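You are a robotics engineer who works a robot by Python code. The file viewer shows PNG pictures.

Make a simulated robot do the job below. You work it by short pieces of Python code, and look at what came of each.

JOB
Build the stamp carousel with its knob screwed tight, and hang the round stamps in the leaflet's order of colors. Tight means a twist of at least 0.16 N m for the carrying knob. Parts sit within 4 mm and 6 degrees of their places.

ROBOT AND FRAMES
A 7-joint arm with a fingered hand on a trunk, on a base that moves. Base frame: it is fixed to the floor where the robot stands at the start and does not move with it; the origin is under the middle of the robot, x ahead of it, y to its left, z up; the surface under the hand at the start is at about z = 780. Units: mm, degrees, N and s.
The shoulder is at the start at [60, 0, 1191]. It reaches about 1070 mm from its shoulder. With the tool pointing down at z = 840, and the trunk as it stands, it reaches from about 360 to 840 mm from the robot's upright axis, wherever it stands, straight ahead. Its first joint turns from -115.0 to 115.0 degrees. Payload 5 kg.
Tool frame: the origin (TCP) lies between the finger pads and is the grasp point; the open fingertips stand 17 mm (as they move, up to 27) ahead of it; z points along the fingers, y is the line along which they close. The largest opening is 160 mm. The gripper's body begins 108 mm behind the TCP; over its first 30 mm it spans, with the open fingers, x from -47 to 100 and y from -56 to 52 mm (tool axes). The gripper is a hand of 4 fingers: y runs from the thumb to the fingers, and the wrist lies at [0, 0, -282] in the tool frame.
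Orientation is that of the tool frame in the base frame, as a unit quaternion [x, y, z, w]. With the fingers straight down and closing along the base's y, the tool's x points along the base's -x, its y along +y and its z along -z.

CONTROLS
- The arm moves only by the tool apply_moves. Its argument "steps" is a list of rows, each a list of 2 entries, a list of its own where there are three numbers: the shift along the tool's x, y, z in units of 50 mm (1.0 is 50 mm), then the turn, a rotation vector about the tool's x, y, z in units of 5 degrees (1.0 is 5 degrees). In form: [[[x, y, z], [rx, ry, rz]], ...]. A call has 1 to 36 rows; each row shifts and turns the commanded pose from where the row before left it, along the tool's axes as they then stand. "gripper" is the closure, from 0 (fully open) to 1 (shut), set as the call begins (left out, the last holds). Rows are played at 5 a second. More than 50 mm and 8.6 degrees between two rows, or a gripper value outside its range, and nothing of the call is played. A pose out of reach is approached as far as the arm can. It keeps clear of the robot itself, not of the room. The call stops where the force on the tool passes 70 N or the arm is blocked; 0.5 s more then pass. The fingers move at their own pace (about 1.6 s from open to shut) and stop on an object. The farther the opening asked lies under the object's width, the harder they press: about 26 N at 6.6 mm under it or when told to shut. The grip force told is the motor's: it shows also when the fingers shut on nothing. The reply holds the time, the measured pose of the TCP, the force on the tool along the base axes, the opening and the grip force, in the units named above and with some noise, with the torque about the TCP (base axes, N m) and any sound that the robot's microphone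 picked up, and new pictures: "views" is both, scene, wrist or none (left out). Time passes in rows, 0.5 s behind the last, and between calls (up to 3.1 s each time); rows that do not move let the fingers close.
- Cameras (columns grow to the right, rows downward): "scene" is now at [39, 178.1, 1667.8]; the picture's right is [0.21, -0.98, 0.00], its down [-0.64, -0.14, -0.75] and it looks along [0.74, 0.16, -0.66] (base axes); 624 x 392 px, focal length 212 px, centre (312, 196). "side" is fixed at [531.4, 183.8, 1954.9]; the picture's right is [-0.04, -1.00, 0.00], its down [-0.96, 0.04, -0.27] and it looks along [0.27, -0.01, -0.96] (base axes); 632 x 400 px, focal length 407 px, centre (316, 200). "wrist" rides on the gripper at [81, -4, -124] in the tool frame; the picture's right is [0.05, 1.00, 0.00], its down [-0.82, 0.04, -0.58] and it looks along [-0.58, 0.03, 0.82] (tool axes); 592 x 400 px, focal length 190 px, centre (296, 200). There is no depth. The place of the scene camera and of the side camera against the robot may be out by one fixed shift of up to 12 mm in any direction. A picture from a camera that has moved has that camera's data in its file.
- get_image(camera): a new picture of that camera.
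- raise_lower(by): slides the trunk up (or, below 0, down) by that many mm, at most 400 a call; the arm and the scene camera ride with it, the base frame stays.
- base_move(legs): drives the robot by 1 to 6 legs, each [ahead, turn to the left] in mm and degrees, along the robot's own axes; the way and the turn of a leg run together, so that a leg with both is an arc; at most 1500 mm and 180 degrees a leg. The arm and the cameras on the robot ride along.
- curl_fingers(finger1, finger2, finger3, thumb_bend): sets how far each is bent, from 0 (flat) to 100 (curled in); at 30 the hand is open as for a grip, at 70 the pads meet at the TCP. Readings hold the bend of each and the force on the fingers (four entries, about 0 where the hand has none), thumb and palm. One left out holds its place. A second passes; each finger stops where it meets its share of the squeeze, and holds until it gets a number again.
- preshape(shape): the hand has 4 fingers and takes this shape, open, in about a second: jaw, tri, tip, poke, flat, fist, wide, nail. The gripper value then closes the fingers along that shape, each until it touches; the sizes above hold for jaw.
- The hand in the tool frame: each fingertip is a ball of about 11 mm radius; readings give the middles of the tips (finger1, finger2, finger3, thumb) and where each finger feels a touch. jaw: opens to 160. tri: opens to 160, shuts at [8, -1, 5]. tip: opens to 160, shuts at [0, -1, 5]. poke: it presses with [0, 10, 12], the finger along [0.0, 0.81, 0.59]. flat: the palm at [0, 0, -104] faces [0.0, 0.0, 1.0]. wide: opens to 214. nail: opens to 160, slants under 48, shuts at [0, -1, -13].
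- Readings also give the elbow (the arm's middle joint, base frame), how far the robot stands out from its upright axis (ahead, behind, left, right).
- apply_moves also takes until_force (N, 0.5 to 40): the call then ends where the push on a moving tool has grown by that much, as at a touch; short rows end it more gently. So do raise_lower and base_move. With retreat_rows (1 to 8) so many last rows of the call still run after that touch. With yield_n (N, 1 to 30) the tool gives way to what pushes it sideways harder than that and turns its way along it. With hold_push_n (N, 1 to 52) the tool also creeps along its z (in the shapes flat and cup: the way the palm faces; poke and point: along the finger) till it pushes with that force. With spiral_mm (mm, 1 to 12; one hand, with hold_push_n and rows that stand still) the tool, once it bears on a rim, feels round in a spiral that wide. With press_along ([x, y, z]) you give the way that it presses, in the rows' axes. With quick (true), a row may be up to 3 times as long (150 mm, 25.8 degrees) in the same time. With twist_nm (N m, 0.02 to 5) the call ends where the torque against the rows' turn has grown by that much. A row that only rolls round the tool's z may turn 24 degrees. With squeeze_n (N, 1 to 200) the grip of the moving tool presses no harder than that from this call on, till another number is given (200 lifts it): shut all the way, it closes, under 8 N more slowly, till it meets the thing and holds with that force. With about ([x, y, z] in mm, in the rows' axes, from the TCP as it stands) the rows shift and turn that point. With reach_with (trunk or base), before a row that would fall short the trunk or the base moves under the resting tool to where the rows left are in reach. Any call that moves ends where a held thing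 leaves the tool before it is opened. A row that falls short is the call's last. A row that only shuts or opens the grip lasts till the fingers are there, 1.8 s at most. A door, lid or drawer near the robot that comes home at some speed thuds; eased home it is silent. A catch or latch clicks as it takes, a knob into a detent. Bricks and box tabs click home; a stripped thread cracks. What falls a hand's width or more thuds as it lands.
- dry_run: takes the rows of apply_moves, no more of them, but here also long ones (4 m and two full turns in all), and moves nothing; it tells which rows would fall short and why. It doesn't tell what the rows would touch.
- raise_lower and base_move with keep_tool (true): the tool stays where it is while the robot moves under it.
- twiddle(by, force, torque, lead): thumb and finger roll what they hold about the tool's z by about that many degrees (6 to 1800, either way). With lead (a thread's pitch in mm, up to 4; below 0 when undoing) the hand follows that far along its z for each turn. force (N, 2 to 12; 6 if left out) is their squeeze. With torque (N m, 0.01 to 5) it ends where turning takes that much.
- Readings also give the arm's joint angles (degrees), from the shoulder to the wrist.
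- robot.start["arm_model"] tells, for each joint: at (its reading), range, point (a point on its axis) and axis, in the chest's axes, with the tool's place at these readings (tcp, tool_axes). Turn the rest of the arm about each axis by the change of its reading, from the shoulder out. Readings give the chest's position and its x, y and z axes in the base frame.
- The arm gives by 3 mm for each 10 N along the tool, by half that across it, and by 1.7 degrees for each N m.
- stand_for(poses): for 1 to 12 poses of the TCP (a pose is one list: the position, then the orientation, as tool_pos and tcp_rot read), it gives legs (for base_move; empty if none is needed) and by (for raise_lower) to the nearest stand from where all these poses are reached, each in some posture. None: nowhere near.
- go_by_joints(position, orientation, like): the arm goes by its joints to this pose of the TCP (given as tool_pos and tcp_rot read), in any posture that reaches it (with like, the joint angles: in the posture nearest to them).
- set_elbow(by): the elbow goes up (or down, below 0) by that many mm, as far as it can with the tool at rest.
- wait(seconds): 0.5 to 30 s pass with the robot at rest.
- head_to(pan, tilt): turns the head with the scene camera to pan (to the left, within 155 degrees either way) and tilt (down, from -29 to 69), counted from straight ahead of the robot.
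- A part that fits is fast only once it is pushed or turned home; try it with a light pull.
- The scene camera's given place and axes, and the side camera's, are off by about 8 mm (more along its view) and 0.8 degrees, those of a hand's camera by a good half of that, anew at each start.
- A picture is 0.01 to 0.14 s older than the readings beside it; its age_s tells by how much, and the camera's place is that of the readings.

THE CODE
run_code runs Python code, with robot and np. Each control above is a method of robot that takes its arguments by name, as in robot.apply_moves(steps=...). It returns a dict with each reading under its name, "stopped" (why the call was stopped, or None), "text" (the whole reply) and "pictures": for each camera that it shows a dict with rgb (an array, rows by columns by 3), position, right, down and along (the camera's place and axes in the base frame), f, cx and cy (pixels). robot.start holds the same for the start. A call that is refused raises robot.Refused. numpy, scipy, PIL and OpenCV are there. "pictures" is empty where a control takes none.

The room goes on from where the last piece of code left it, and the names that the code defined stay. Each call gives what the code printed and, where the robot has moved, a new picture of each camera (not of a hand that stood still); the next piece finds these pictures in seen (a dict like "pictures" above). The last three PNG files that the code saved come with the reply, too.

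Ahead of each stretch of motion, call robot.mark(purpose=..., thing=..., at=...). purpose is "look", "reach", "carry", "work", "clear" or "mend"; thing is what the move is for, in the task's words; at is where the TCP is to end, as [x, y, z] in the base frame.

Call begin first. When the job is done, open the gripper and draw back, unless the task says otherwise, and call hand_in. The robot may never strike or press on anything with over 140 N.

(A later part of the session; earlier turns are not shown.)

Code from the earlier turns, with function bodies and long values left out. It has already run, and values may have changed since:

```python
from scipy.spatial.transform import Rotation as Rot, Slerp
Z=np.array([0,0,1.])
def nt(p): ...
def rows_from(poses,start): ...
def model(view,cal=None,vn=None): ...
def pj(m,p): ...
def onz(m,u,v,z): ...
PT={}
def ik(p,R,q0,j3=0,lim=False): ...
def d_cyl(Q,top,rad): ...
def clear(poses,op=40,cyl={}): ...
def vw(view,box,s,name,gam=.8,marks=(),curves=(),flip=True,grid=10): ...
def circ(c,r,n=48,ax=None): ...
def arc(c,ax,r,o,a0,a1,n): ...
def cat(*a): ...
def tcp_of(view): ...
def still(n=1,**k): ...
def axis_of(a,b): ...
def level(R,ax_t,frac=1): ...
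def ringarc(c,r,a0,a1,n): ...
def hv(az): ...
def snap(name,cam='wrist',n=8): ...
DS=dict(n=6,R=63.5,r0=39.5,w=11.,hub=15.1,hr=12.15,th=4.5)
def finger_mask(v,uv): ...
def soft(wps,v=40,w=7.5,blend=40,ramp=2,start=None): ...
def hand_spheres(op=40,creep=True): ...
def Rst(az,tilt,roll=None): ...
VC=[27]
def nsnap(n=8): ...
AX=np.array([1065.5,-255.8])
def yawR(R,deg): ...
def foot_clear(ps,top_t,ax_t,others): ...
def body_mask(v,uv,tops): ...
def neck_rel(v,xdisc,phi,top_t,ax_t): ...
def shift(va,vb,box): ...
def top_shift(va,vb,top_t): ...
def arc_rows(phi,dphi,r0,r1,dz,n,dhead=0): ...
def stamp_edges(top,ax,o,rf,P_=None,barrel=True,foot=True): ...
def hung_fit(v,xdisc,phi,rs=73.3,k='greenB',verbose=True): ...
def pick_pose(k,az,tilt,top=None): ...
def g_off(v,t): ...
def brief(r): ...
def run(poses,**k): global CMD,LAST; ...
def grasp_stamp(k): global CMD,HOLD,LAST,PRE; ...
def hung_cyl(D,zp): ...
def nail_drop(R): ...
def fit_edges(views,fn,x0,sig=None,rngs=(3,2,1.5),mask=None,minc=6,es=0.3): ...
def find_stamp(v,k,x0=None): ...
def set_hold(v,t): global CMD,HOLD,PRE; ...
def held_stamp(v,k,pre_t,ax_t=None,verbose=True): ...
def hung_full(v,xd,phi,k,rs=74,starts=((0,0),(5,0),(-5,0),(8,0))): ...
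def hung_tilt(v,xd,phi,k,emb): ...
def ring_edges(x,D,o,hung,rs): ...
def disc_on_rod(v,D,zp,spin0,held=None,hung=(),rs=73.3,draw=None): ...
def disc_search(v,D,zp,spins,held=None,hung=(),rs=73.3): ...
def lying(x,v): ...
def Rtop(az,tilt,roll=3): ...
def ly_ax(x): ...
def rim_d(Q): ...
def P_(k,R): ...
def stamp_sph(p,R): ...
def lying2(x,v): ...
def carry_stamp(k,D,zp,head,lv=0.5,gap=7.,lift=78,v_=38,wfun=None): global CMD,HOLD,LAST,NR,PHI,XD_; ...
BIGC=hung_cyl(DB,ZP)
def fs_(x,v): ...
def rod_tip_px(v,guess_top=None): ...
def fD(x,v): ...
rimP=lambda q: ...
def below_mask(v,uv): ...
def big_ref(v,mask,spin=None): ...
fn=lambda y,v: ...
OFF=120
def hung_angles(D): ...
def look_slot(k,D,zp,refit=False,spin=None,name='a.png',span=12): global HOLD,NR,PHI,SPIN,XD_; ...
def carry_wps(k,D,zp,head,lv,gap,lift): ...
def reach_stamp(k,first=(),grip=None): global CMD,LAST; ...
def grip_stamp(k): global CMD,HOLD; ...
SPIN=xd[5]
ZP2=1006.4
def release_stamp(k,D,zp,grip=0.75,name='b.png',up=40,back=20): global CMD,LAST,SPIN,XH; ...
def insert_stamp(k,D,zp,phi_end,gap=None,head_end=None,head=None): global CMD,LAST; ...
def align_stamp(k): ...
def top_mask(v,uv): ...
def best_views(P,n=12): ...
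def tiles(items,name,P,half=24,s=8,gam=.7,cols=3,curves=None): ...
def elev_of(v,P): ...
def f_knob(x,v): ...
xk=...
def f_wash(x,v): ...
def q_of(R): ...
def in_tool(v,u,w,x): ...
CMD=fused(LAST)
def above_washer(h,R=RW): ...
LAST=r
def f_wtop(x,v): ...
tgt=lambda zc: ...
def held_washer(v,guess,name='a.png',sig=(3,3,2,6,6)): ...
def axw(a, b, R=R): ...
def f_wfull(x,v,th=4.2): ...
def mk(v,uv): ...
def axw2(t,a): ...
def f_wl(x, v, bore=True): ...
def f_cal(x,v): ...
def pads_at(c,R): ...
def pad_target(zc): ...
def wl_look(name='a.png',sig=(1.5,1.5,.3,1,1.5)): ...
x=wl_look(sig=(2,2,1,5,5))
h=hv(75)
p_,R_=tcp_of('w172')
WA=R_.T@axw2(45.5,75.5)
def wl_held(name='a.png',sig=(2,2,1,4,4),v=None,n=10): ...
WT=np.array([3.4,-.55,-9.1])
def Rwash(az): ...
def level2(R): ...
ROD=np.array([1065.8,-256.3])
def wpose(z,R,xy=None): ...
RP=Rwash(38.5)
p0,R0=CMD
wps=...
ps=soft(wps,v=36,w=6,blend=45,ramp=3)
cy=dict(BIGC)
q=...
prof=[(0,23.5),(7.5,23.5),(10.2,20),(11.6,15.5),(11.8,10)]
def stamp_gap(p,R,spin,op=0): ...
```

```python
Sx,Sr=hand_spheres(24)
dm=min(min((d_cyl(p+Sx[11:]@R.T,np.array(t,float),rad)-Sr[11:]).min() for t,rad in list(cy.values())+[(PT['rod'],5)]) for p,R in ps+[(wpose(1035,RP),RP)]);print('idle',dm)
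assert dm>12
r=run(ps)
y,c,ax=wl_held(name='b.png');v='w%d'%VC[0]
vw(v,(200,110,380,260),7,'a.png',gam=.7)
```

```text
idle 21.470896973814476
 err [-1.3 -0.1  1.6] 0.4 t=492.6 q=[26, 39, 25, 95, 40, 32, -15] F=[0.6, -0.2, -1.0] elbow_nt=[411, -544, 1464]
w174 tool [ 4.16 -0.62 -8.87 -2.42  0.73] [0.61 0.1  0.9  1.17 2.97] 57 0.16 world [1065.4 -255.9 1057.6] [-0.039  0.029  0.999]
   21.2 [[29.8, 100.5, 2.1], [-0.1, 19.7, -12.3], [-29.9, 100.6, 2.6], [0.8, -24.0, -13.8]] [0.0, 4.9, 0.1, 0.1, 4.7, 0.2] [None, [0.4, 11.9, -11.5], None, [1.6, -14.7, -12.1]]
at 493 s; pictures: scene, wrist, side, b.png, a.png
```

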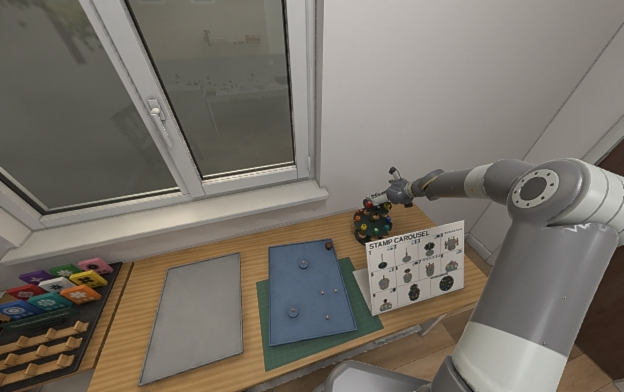

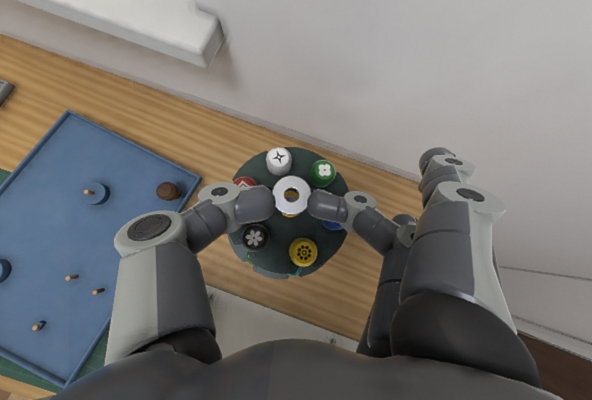

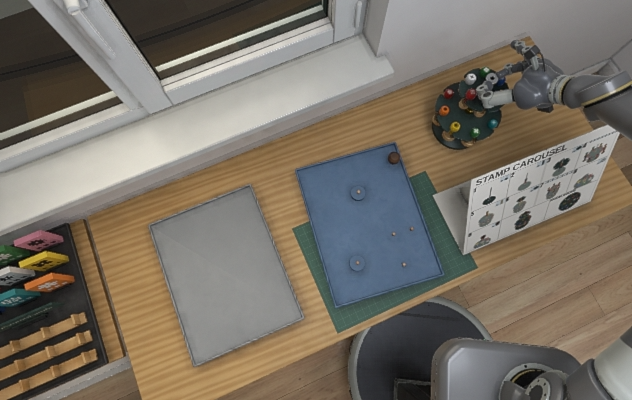

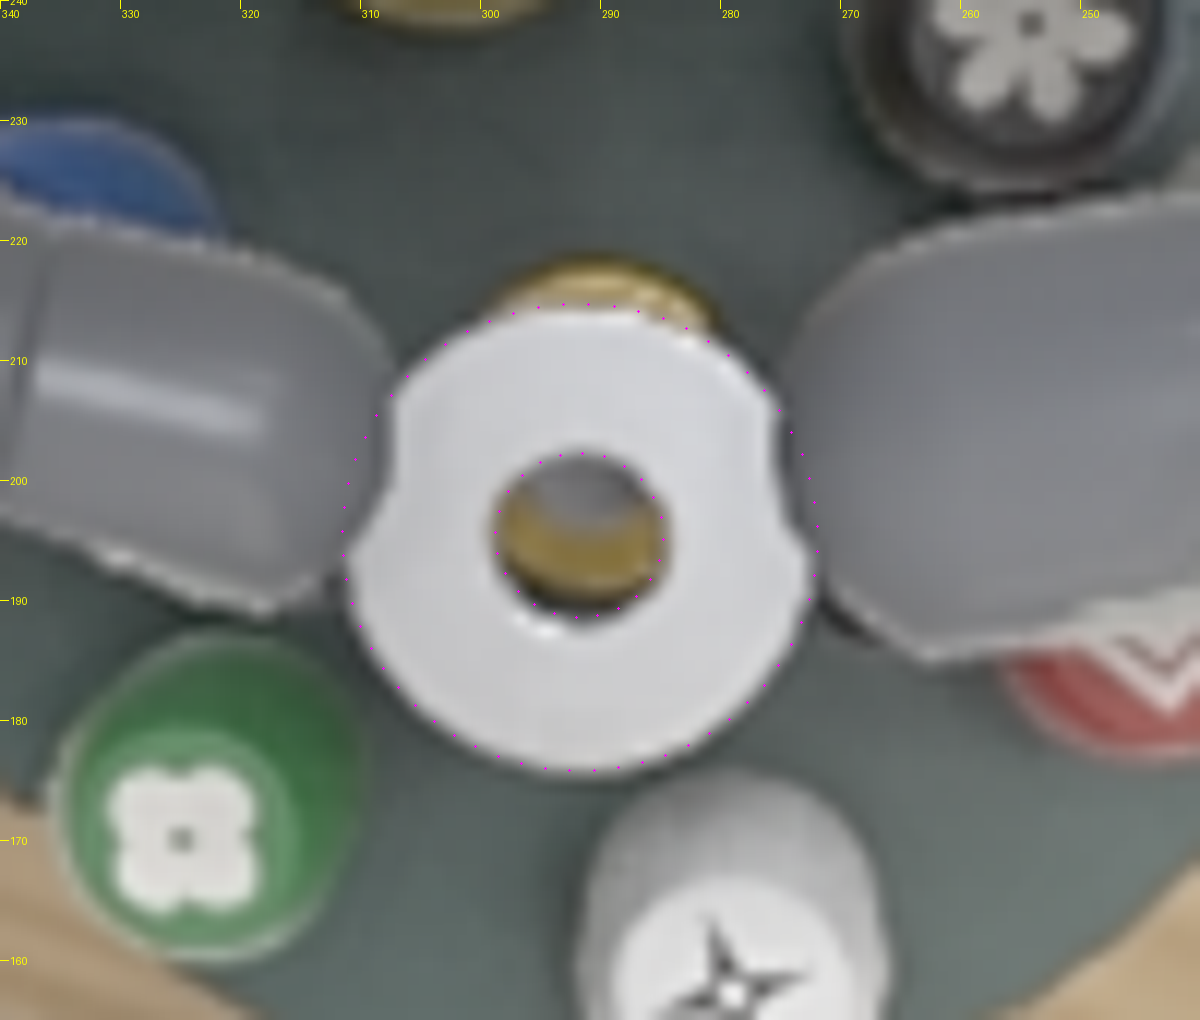

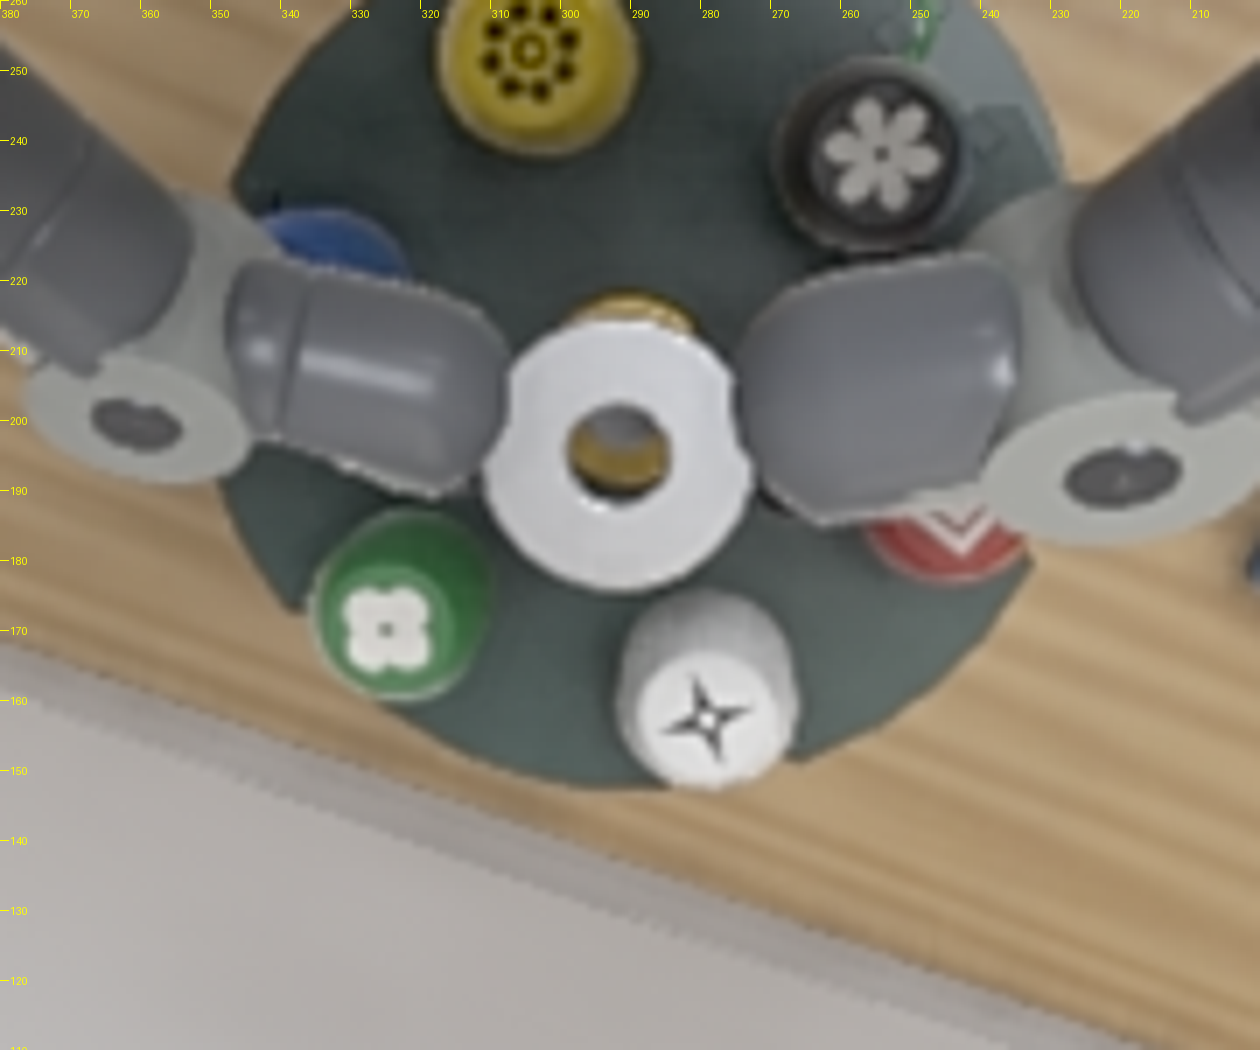

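```python
m=model(v);p,R=tcp_of(v)
print('rod tip',onz(m,291,200.8,1039.3),'hub',onz(m,290.6,204.5,1022.3))
S_={k:onz(m,*uv,1030) for k,uv in dict(white=(279,157.2),greenS=(324.8,170.2),yellowS=(304.3,252.5),black=(254,238.2)).items()}
cc=np.mean(list(S_.values()),0);print('mean',cc)
for k,s in S_.items():d=s-cc;print(k,np.linalg.norm(d).round(1),np.degrees(np.arctan2(d[1],d[0])).round(1))
print('washer',c, p+R@y[:3])
def f_plate(x,v):
    return cat(ringarc(np.array([x[0],x[1],x[2]]),63.1,0,358,120))
def mkp(v,uv):
    m=model(v);a=np.arange(120)*358/119;da=np.abs((a-(SPIN+OFF)+30)%60-30);return (da>14)&finger_mask(v,uv)
xp,sd,inf=fit_edges([v],f_plate,[*ROD,1006.5],sig=[3,3,1.5],rngs=(3,2,1.3),minc=5,mask=mkp);print('plate',xp,sd,inf['n'],inf['med'])
vw(v,(220,130,360,280),8,'a.png',gam=.7,curves=[inf['pts'][v],pj(m,circ([*xp[:2],1022.3],12.15)),pj(m,circ([*xp[:2],1039.3],4,16))])
```

```text
rod tip [1065.046 -256.713 1039.3  ] hub [1065.063 -257.382 1022.3  ]
mean [1065.325 -257.222 1030.   ]
white 42.9 55.4
greenS 43.0 -4.7
yellowS 43.2 -124.6
black 42.8 175.0
washer [1065.371 -255.865 1057.639] [1065.371 -255.865 1057.639]
plate [1065.213 -257.095 1006.442] [0.135 0.123 0.244] 42 0.12058497647238517
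at 493 s; pictures: a.png
```

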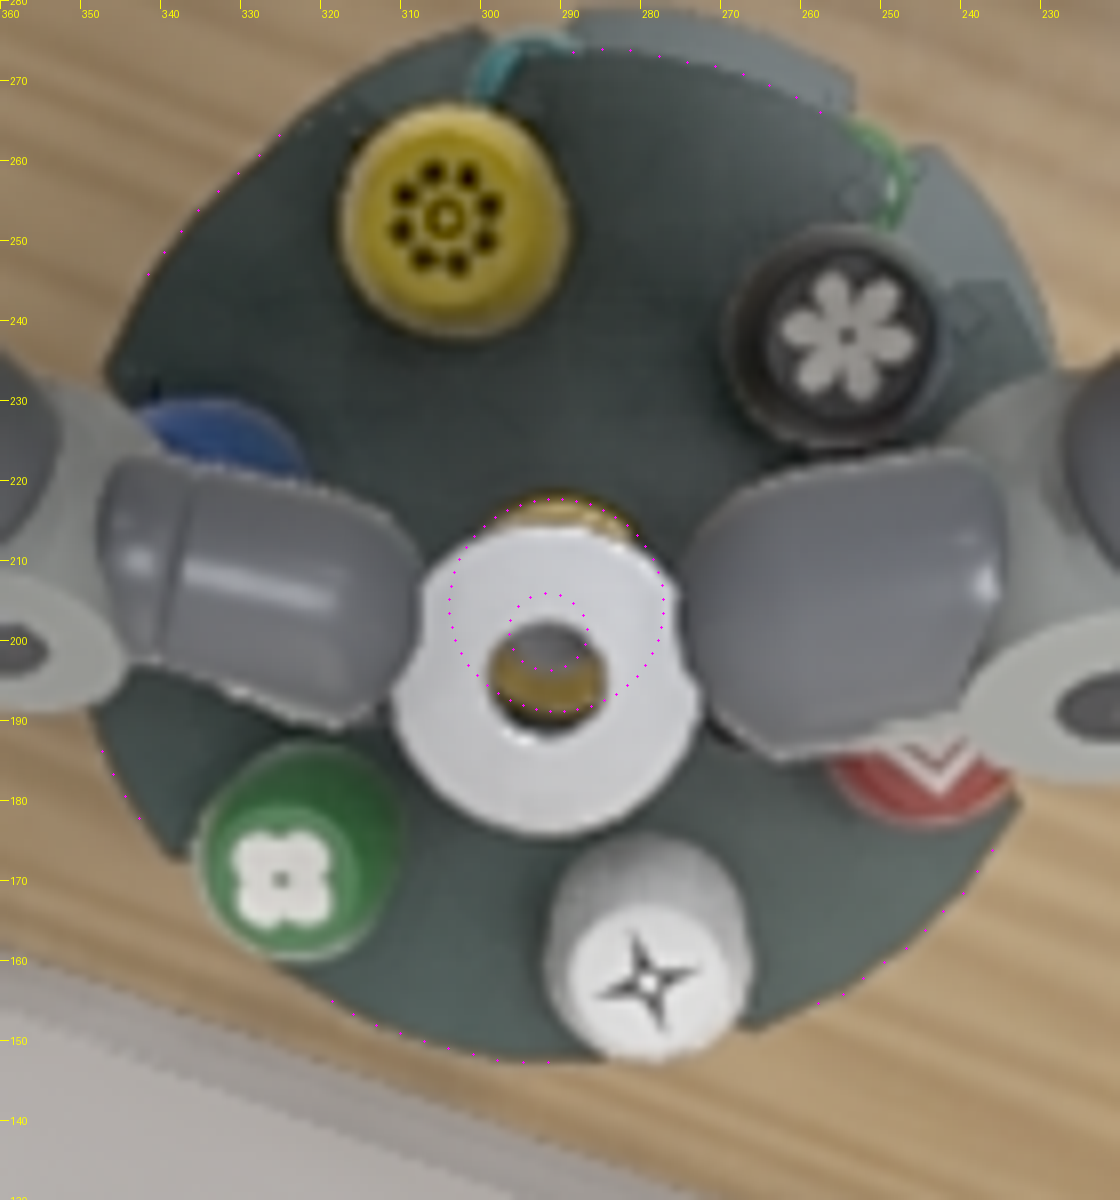

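```python
RODV=np.array([1065.15,-257.0]);WT=y[:3].copy()
p0,R0=CMD;d=np.array([*(RODV-c[:2]),1044.3-c[2]])
r=run([(p0+d*np.array([fx,fx,fz]),R0) for fx,fz in((.7,.3),(1,.7),(1,1))])
def w_vs_rod():
    y,c,ax=wl_held(name='b.png',sig=(1.5,1.5,.3,2,2));v='w%d'%VC[0];m=model(v)
    xp,sd,inf=fit_edges([v],f_plate,[*RODV,1006.5],sig=[3,3,1.5],rngs=(3,2,1.3),minc=5,mask=mkp);print('plate',xp.round(2),sd.round(2),inf['n'],round(inf['med'],2))
    print('washer - axis',(c-xp)[:2].round(2),'mid over tip',round(c[2]-xp[2]-32.8,1))
    vw(v,(240,155,340,240),12,'b.png',gam=.7,curves=[pj(m,circ([*xp[:2],xp[2]+32.8],4,24))])
    return y,c,xp
y,c,xp=w_vs_rod()
```

```text
err [ 0.5 -0.3  1.2] 0.4 t=493.5 q=[26, 41, 26, 95, 41, 30, -16] F=[0.3, 0.9, -0.5] elbow_nt=[413, -550, 1460]
w175 tool [ 4.01 -0.53 -8.88 -0.66  0.47] [0.19 0.1  0.28 1.74 1.46] 53 0.17 world [1066.5 -257.4 1044.3] [-0.017  0.008  1.   ]
   21.2 [[29.8, 100.5, 2.1], [-0.1, 19.7, -12.3], [-29.9, 100.6, 2.6], [0.8, -24.0, -13.8]] [0.0, 4.8, 0.1, 0.0, 4.8, 0.1] [None, [-0.6, 11.9, -12.2], None, [1.9, -14.7, -13.1]]
plate [1065.87 -257.03 1006.85] [0.13 0.11 0.21] 42 0.11
washer - axis [ 0.61 -0.36] mid over tip 4.6
at 494 s; pictures: scene, wrist, side, b.png
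```

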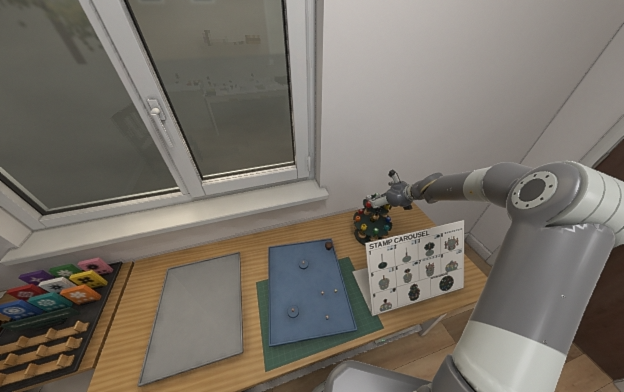

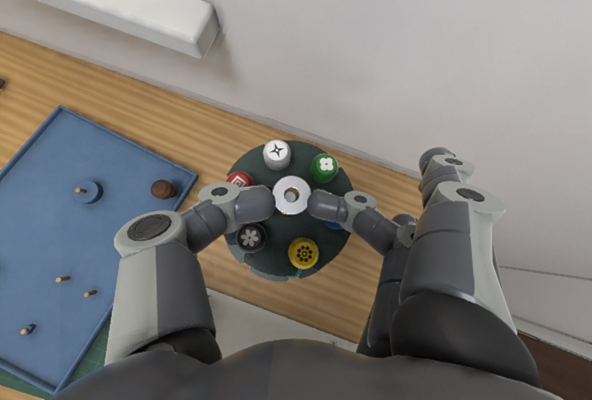

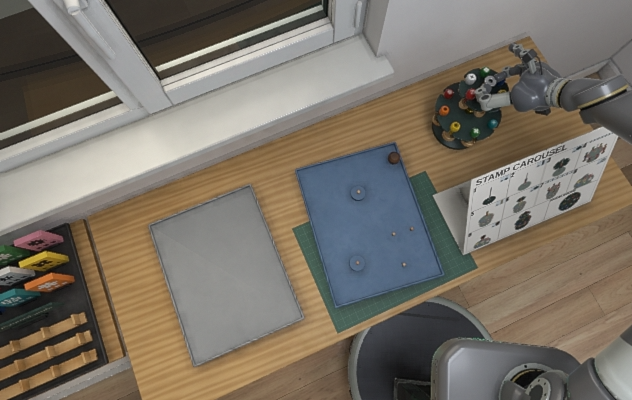

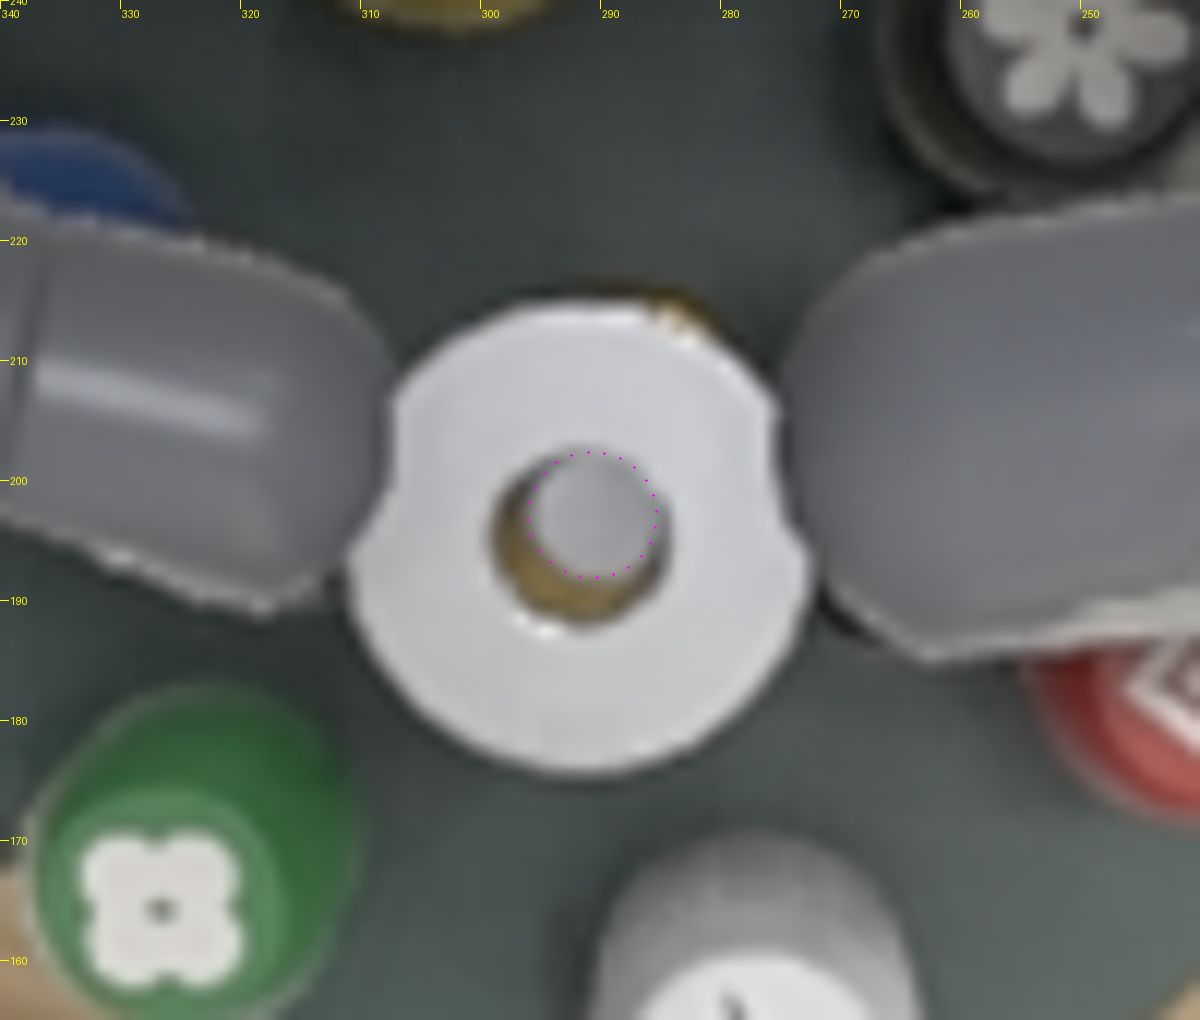

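```python
p0,R0=CMD;d=np.array([-.6,.35,-8.6])
r=run([(p0+d*np.array([fx,fx,fz]),R0) for fx,fz in((1,.2),(1,.5),(1,.8),(1,1))],until_force=1.5)
y,c,xp=w_vs_rod()
```

```text
!! stopped/short: stopped in row 4: the force on the tool changed by as much as was asked; the commanded pose now lies on the row's line, as far along as the tool got err [0.7 0.2 3.7] 0.4 t=495.0 q=[26, 41, 26, 95, 41, 30, -16] F=[-0.9, 0.3, -0.4] elbow_nt=[412, -553, 1456]
w176 tool [ 3.91 -0.59 -8.86 -0.   -0.26] [0.22 0.09 0.3  0.44 1.79] 62 0.17 world [1066.2 -256.5 1038.9] [-0.001  0.007  1.   ]
   21.1 [[29.8, 100.5, 2.1], [-0.1, 19.7, -12.3], [-29.9, 100.6, 2.6], [0.8, -24.0, -13.8]] [0.0, 4.9, 0.0, 0.0, 5.5, 0.1] [None, [-0.4, 11.8, -11.9], None, [0.9, -14.3, -11.8]]
plate [1065.76 -255.95 1006.51] [0.12 0.11 0.2 ] 43 0.11
washer - axis [ 0.41 -0.56] mid over tip -0.4
at 495 s; pictures: scene, wrist, side, b.png
```

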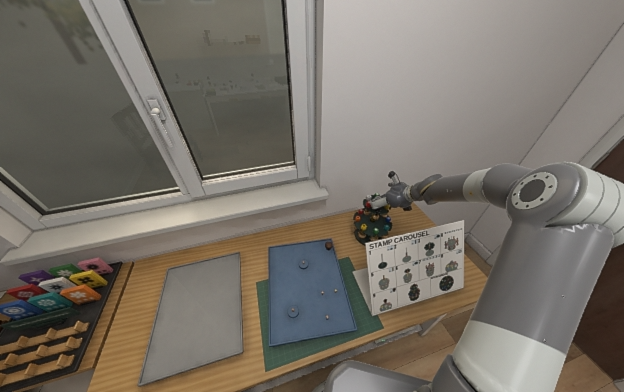

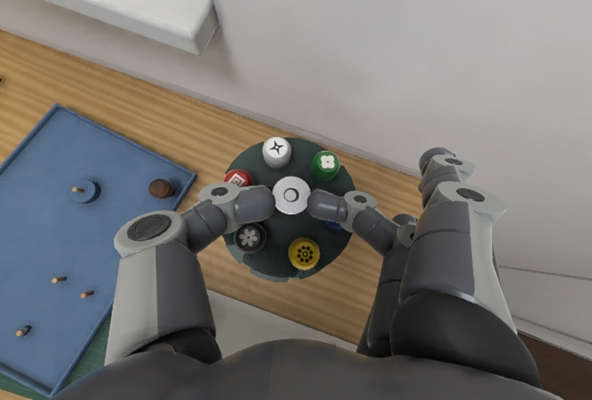

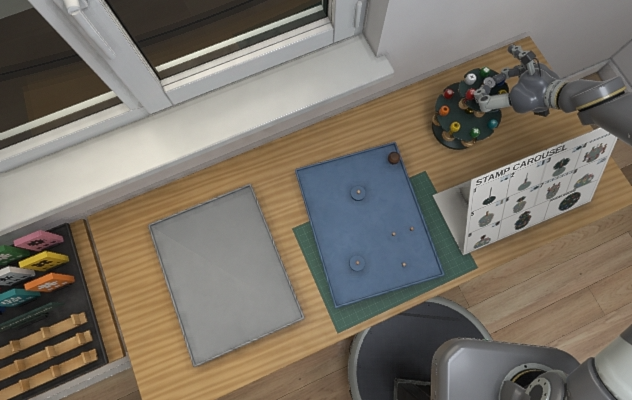

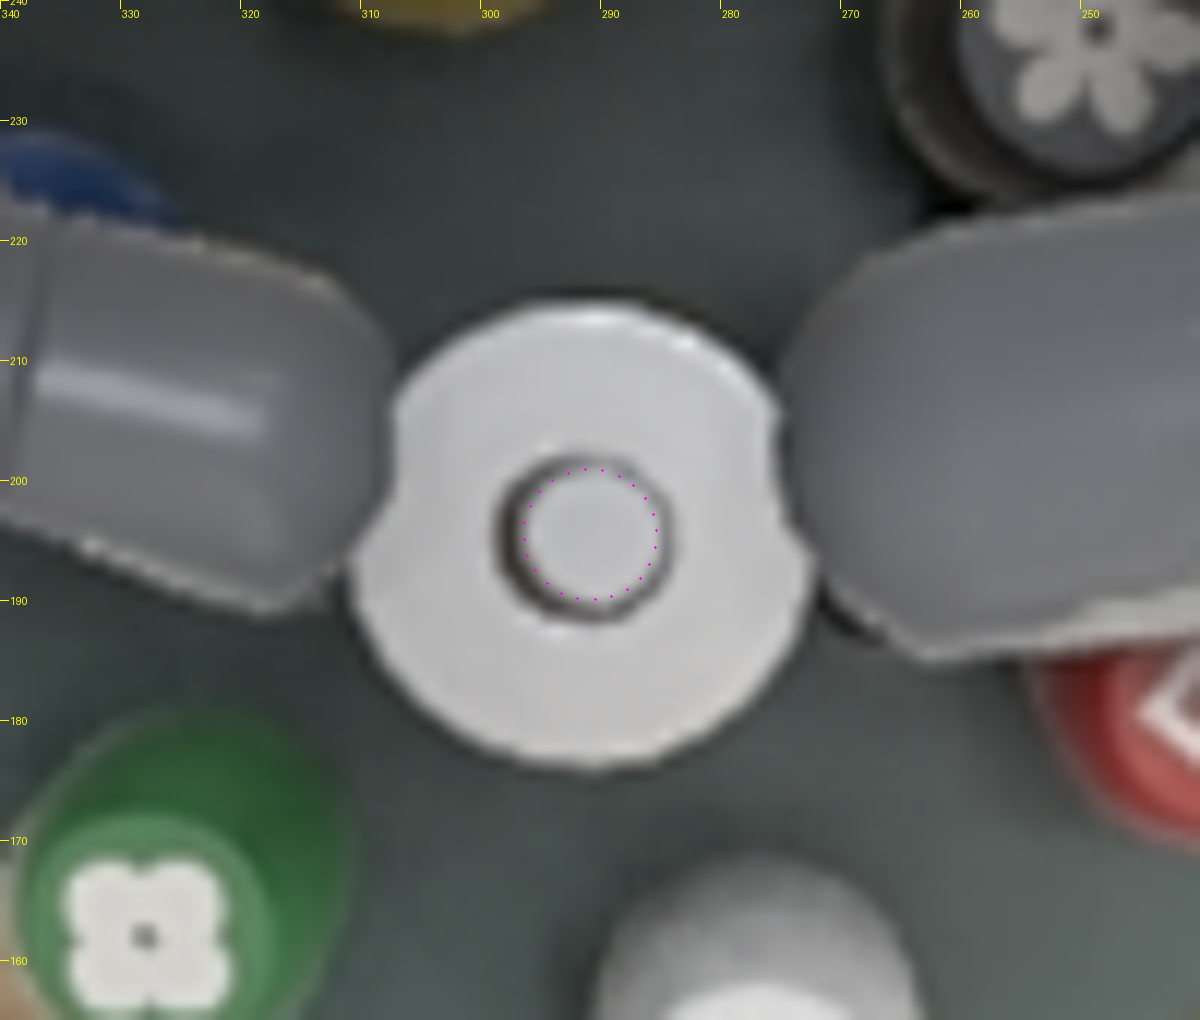

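```python
p0,R0=CMD;d=np.array([-.5,.55,-3.8])
r=run([(p0+d*np.array([fx,fx,fz]),R0) for fx,fz in((1,.15),(1,.6),(1,1))],until_force=2.5)
y,c,xp=w_vs_rod()
```

```text
err [-0.  -1.4  0.5] 0.1 t=496.1 q=[27, 42, 26, 95, 42, 29, -17] F=[-0.3, -0.1, -0.8] elbow_nt=[412, -557, 1456]
w177 tool [ 4.1  -0.64 -8.86 -0.46  0.03] [0.21 0.1  0.29 0.95 1.76] 57 0.21 world [1064.7 -256.9 1035.3] [-0.009  0.01   1.   ]
   21.1 [[29.8, 100.5, 2.1], [-0.1, 19.7, -12.3], [-29.9, 100.6, 2.6], [0.8, -24.0, -13.8]] [0.0, 5.1, 0.1, 0.1, 5.0, 0.0] [None, [-0.4, 12.4, -11.3], None, [2.0, -14.0, -11.6]]
plate [1065.28 -256.96 1006.59] [0.12 0.1  0.19] 44 0.1
washer - axis [-0.55  0.01] mid over tip -4.0
at 496 s; pictures: scene, wrist, side, b.png
```

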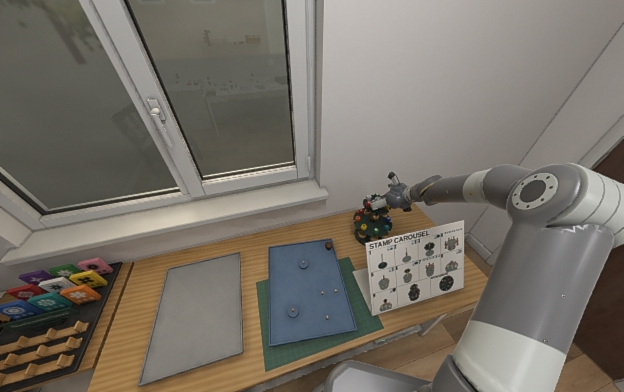

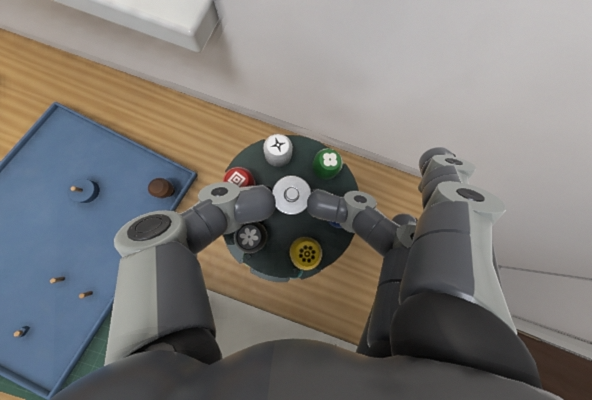

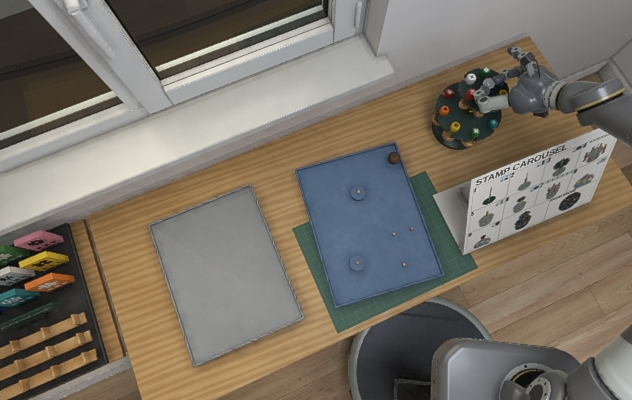

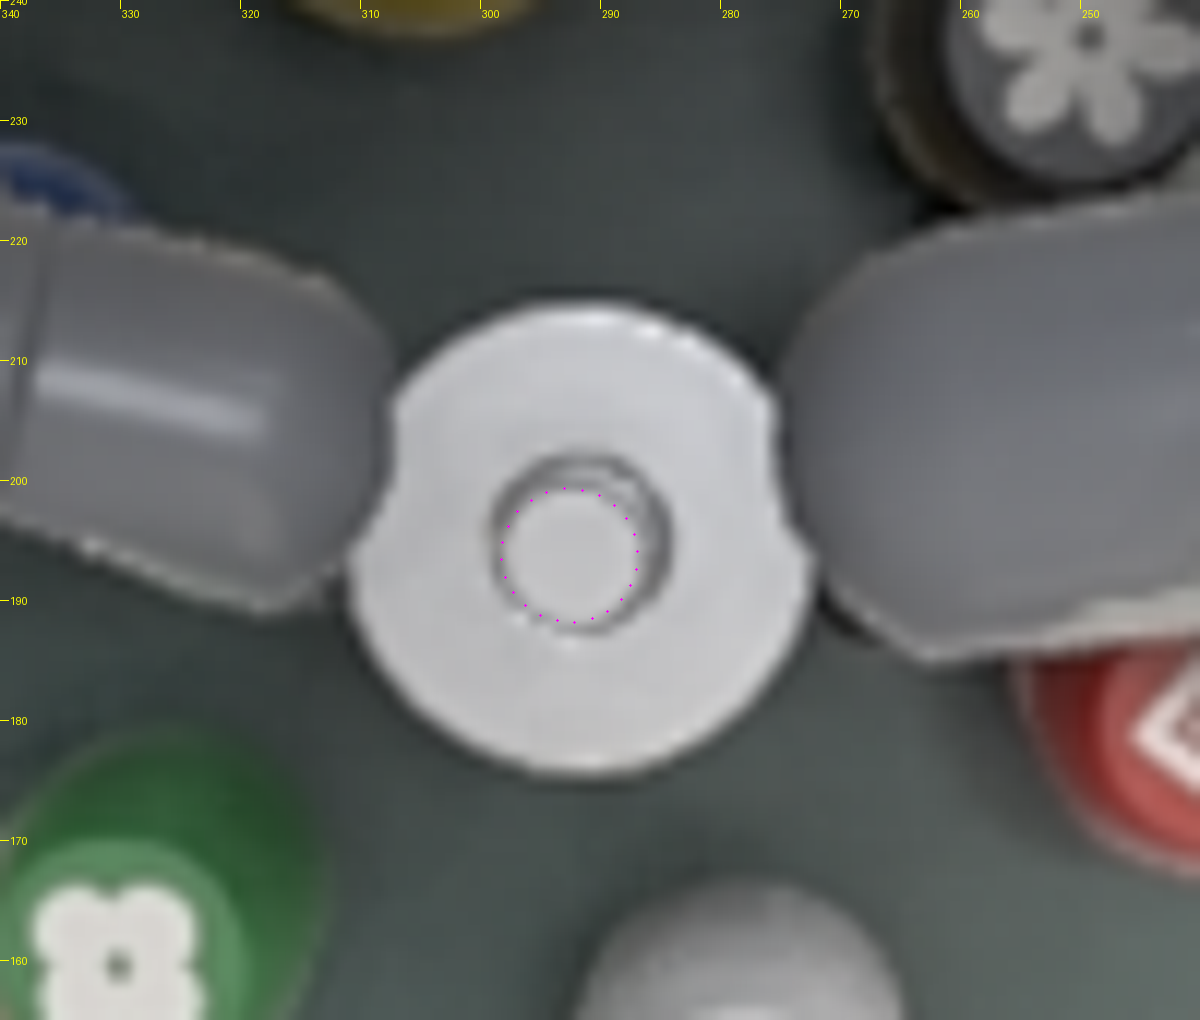

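```python
robot.mark(purpose='clear',thing='washer',at=(CMD[0]+Z*40).round().tolist())
r=still(3,gripper=0.76)
v=nsnap(12);m=model(v)
xp,sd,inf=fit_edges([v],f_plate,[*RODV,1006.5],sig=[3,3,1.5],rngs=(3,2,1.3),minc=5,mask=mkp);print('plate',xp.round(2),sd.round(2),inf['n'],round(inf['med'],2))
def f_wo(x,v): return cat(arc(np.array(x[:3]),axis_of(x[3],x[4]),14.1,model(v)[0],0,354,60))
for z0 in(1026.3,1031):
    x,sd,inf=fit_edges([v],f_wo,[*xp[:2],z0,0,0],sig=[.5,.5,4,3,3],rngs=(2,1.5,1.2),minc=5,mask=mk);print(x.round(2),sd.round(2),inf['n'],round(inf['med'],2),(x[:3]-xp).round(2))
vw(v,(240,155,340,240),12,'b.png',gam=.7,curves=[pj(m,circ([*xp[:2],xp[2]+32.8],4,24)),pj(m,circ([*xp[:2],xp[2]+19.9],14.1,48))])
```

```text
err [-0.2 -1.2  0.7] 0.1 t=498.0 q=[27, 42, 26, 95, 42, 29, -17] F=[-0.2, 1.6, 2.3] elbow_nt=[412, -554, 1456]
plate [1065.07 -256.9  1006.65] [0.12 0.11 0.19] 44 0.11
[1064.79 -256.6  1025.85    1.01   -1.2 ] [0.12 0.1  0.72 2.25 2.23] 60 0.07 [-0.28  0.3  19.19]
[1064.71 -256.66 1026.38    1.47   -0.83] [0.29 0.18 1.68 1.66 2.1 ] 60 0.07 [-0.36  0.24 19.73]
at 498 s; pictures: scene, wrist, side, b.png
```

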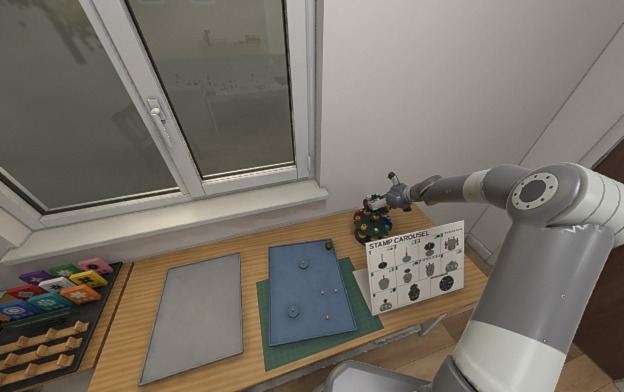

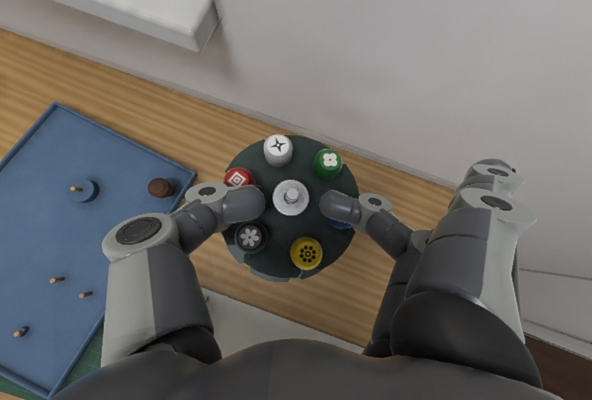

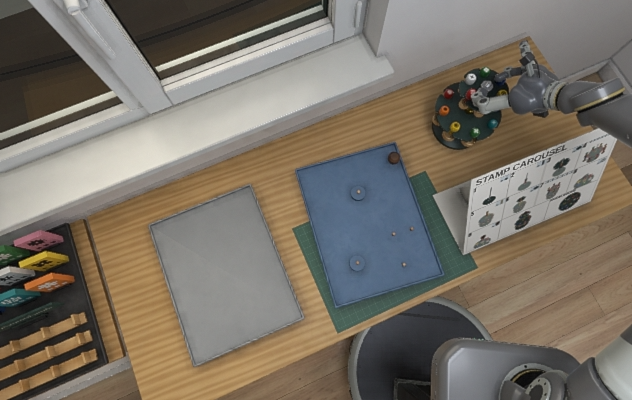

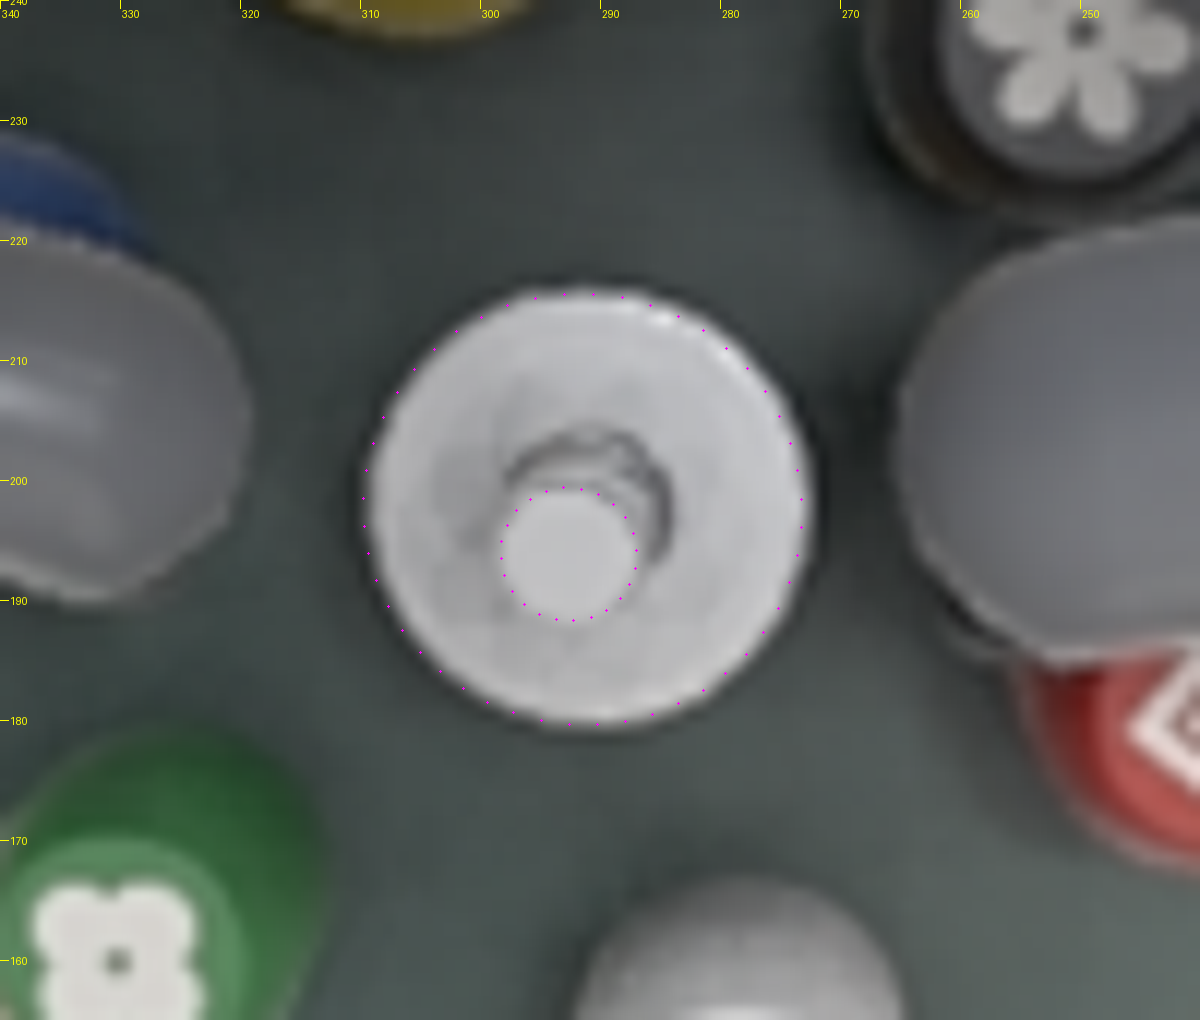

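```python
KN=xk[:3].copy();KS=dict(rt=xk[3],R=xk[4],h1=xk[5],h2=xk[6],rs=xk[7],hb=xk[8]);print(KN,KS)
RK=Rst(-40,0,2.3);GN2=np.array([-0.1,-1.6,-13.1])
def kpose(zc,R=RK,xy=None): return np.array([*(KN[:2] if xy is None else xy),zc])-R@GN2
p0,R0=CMD
wps=[(p0+Z*12,R0),(p0+Z*50+np.array([-5,10,0]),Rtop(42,42,0)),(np.array([985,-110,1075.]),Rtop(85,18,0)),(kpose(960),Rst(-58,0,2)),(kpose(880),RK),(kpose(848),RK)]
ps=soft(wps,v=40,w=7.6,blend=18,ramp=2)
def sill_gap(ps,op=50):
    Sx,Sr=hand_spheres(op);best=999
    for p,R in ps:
        Q=np.array([nt(q) for q in p+Sx@R.T]);d=np.sqrt(np.maximum(1052-Q[:,0],0)**2+np.maximum(-452-Q[:,1],0)**2+np.maximum(np.abs(Q[:,2]-960)-15,0)**2)-Sr
        best=min(best,d.min(),(1095-Q[:,0]-Sr).min())
    return best
cy=dict(BIGC);cy.update(hung_cyl(DS,ZP2));cy['bigdisc']=(np.array([*AX,894]),98)
print(len(ps),clear(ps[4:],50,cy),sill_gap(ps))
print(robot.dry_run(steps=rows_from(ps,CMD))['text'])
q=LAST['joint angles']
for i,(p,R) in enumerate(ps):
    q,e,pts=ik(p,R,q,25)
    if i%2==0 or i<5:print(p.round(),q.round(),round(e,2),min(stamp_gap(p,R,-245,8)) if i<6 else '')
```

```text
[961.364 -48.61  827.301] {'rt': np.float64(11.452769206199532), 'R': np.float64(17.616516531981805), 'h1': np.float64(5.919211842837112), 'h2': np.float64(20.229176546479106), 'rs': np.float64(10.37134921028188), 'hb': np.float64(39.48518613331904)}
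19 {'rod': (27, 0, 25), 'sleeve': (53, 0, 25), 'discS': (41, 0, 25), 'yellowS_h': (52, 0, 26), 'blueS_h': (29, 0, 25), 'greenS_h': (18, 0, 25), 'white_h': (20, 1, 25), 'redS_h': (31, 0, 0), 'black_h': (55, 0, 0)} 32.880117296802155
every row is in reach
fingertips at the last pose, as now bent (base frame): [[1020.0, 68.0, 857.0], [982.0, -24.0, 849.0], [1065.0, 28.0, 856.0], [942.0, -71.0, 849.0]]
[1069. -254. 1035.] [ 26.  41.  25.  95.  41.  31. -16.] 0.0 5.4
[1066. -249. 1058.] [25. 39. 25. 92. 31. 36. -8.] 0.0 23.4
[1056. -232. 1076.] [23. 38. 25. 89. 19. 44. -3.] 0.0 41.7
[1045. -212. 1076.] [21. 38. 25. 87. 12. 49. -3.] 0.0 44.2
[1033. -191. 1076.] [18. 38. 25. 86.  6. 53. -4.] 0.0 44.0
[1009. -151. 1075.] [13. 38. 25. 82. -6. 63. -7.] 0.0 
[ 986. -111. 1073.] [  6.  39.  25.  79. -17.  72. -11.] 0.0 
[ 977.  -87. 1029.] [  1.  42.  25.  80. -24.  69. -15.] 0.0 
[969. -65. 983.] [ -3.  45.  25.  82. -32.  65. -18.] 0.0 
[963. -47. 932.] [ -7.  48.  25.  83. -39.  60. -21.] 0.0 
[963. -47. 864.] [ -7.  55.  25.  83. -41.  54. -31.] 0.0 
[963. -47. 835.] [ -7.  58.  25.  82. -42.  51. -30.] 0.0
at 498 s; pictures: scene, wrist, side
```

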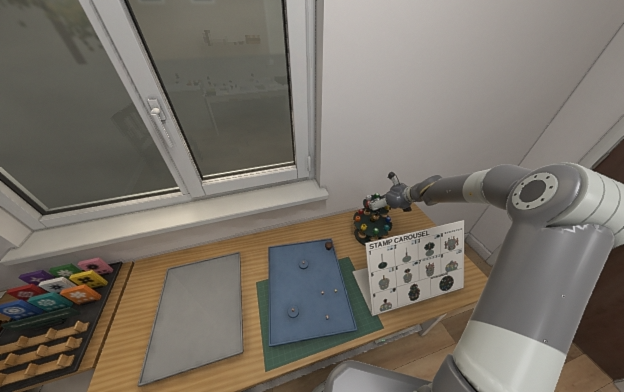

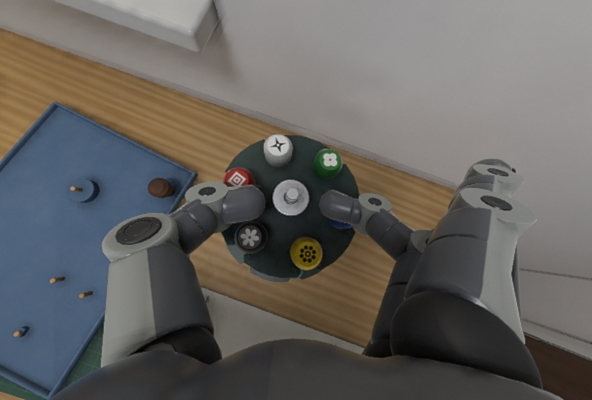

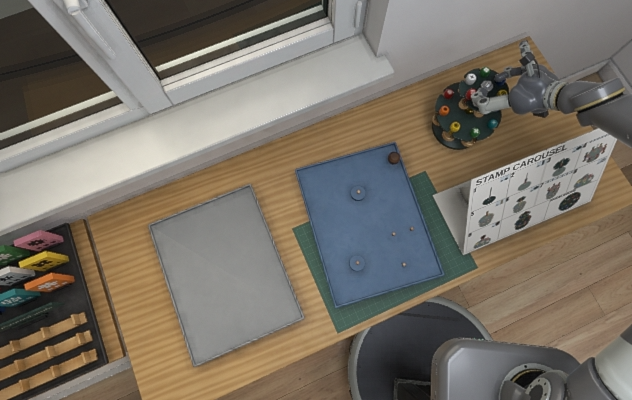

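```python
p0,R0=CMD
pre=[(p0+Z*2.5,R0),(p0+Z*10,R0)]
wps=[(p0+Z*58+np.array([-5,10,0]),Rtop(42,42,0)),(np.array([985,-110,1088.]),Rtop(85,18,0)),(kpose(960),Rst(-58,0,2)),(kpose(880),RK),(kpose(850),RK)]
ps=pre+soft(wps,v=40,w=7.6,blend=18,ramp=2,start=pre[-1])
print(len(ps),clear(ps[5:],40,cy),sill_gap(ps))
robot.mark(purpose='reach',thing='knob',at=kpose(814.5).round().tolist())
r=run(ps)
v=nsnap(10);p,R=tcp_of(v)
def f_kn(x,v):
    o=model(v)[0];c=np.array(x[:3]);ax=axis_of(x[3],x[4]);K=KS
    return cat(arc(c,ax,K['rt'],o,0,345,24),arc(c-ax*K['h1'],ax,K['R'],o,0,352,46),arc(c-ax*K['h2'],ax,K['R'],o,-70,70,16),arc(c-ax*K['hb'],ax,K['rs'],o,-35,35,8))
x,sd,inf=fit_edges([v],f_kn,[*KN,0,0],sig=[4,4,1.5,.3,.3],rngs=(4,2.5,1.5,1.2),minc=3,mask=mk);print(v,p,x.round(2),sd.round(2),inf['n'],round(inf['med'],2))
vw(v,(230,130,350,240),10,'a.png',gam=.6,curves=[pj(model(v),f_kn(x,v)[0])])
snap('s12','side',10);snap('c12','scene',10);vw('s12',(420,55,520,155),10,'b.png',gam=.7)
```

```text
21 {'rod': (33, 1, 25), 'discS': (49, 0, 25), 'yellowS_h': (55, 0, 25), 'blueS_h': (27, 0, 25), 'greenS_h': (28, 1, 25), 'white_h': (30, 2, 25), 'redS_h': (41, 1, 0), 'black_h': (56, 0, 0)} 32.87418614284206
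 err [ 0.  -1.1  1.3] 0.2 t=502.7 q=[-12, 56, 16, 82, -31, 49, -36] F=[-0.2, 0.7, -0.1] elbow_nt=[569, -420, 1374]
w179 [962.081 -47.408 837.963] [961.2  -48.49 826.28   0.15   0.26] [0.24 0.2  0.57 0.26 0.25] 73 0.25
at 503 s; pictures: scene, wrist, side, a.png, b.png
```

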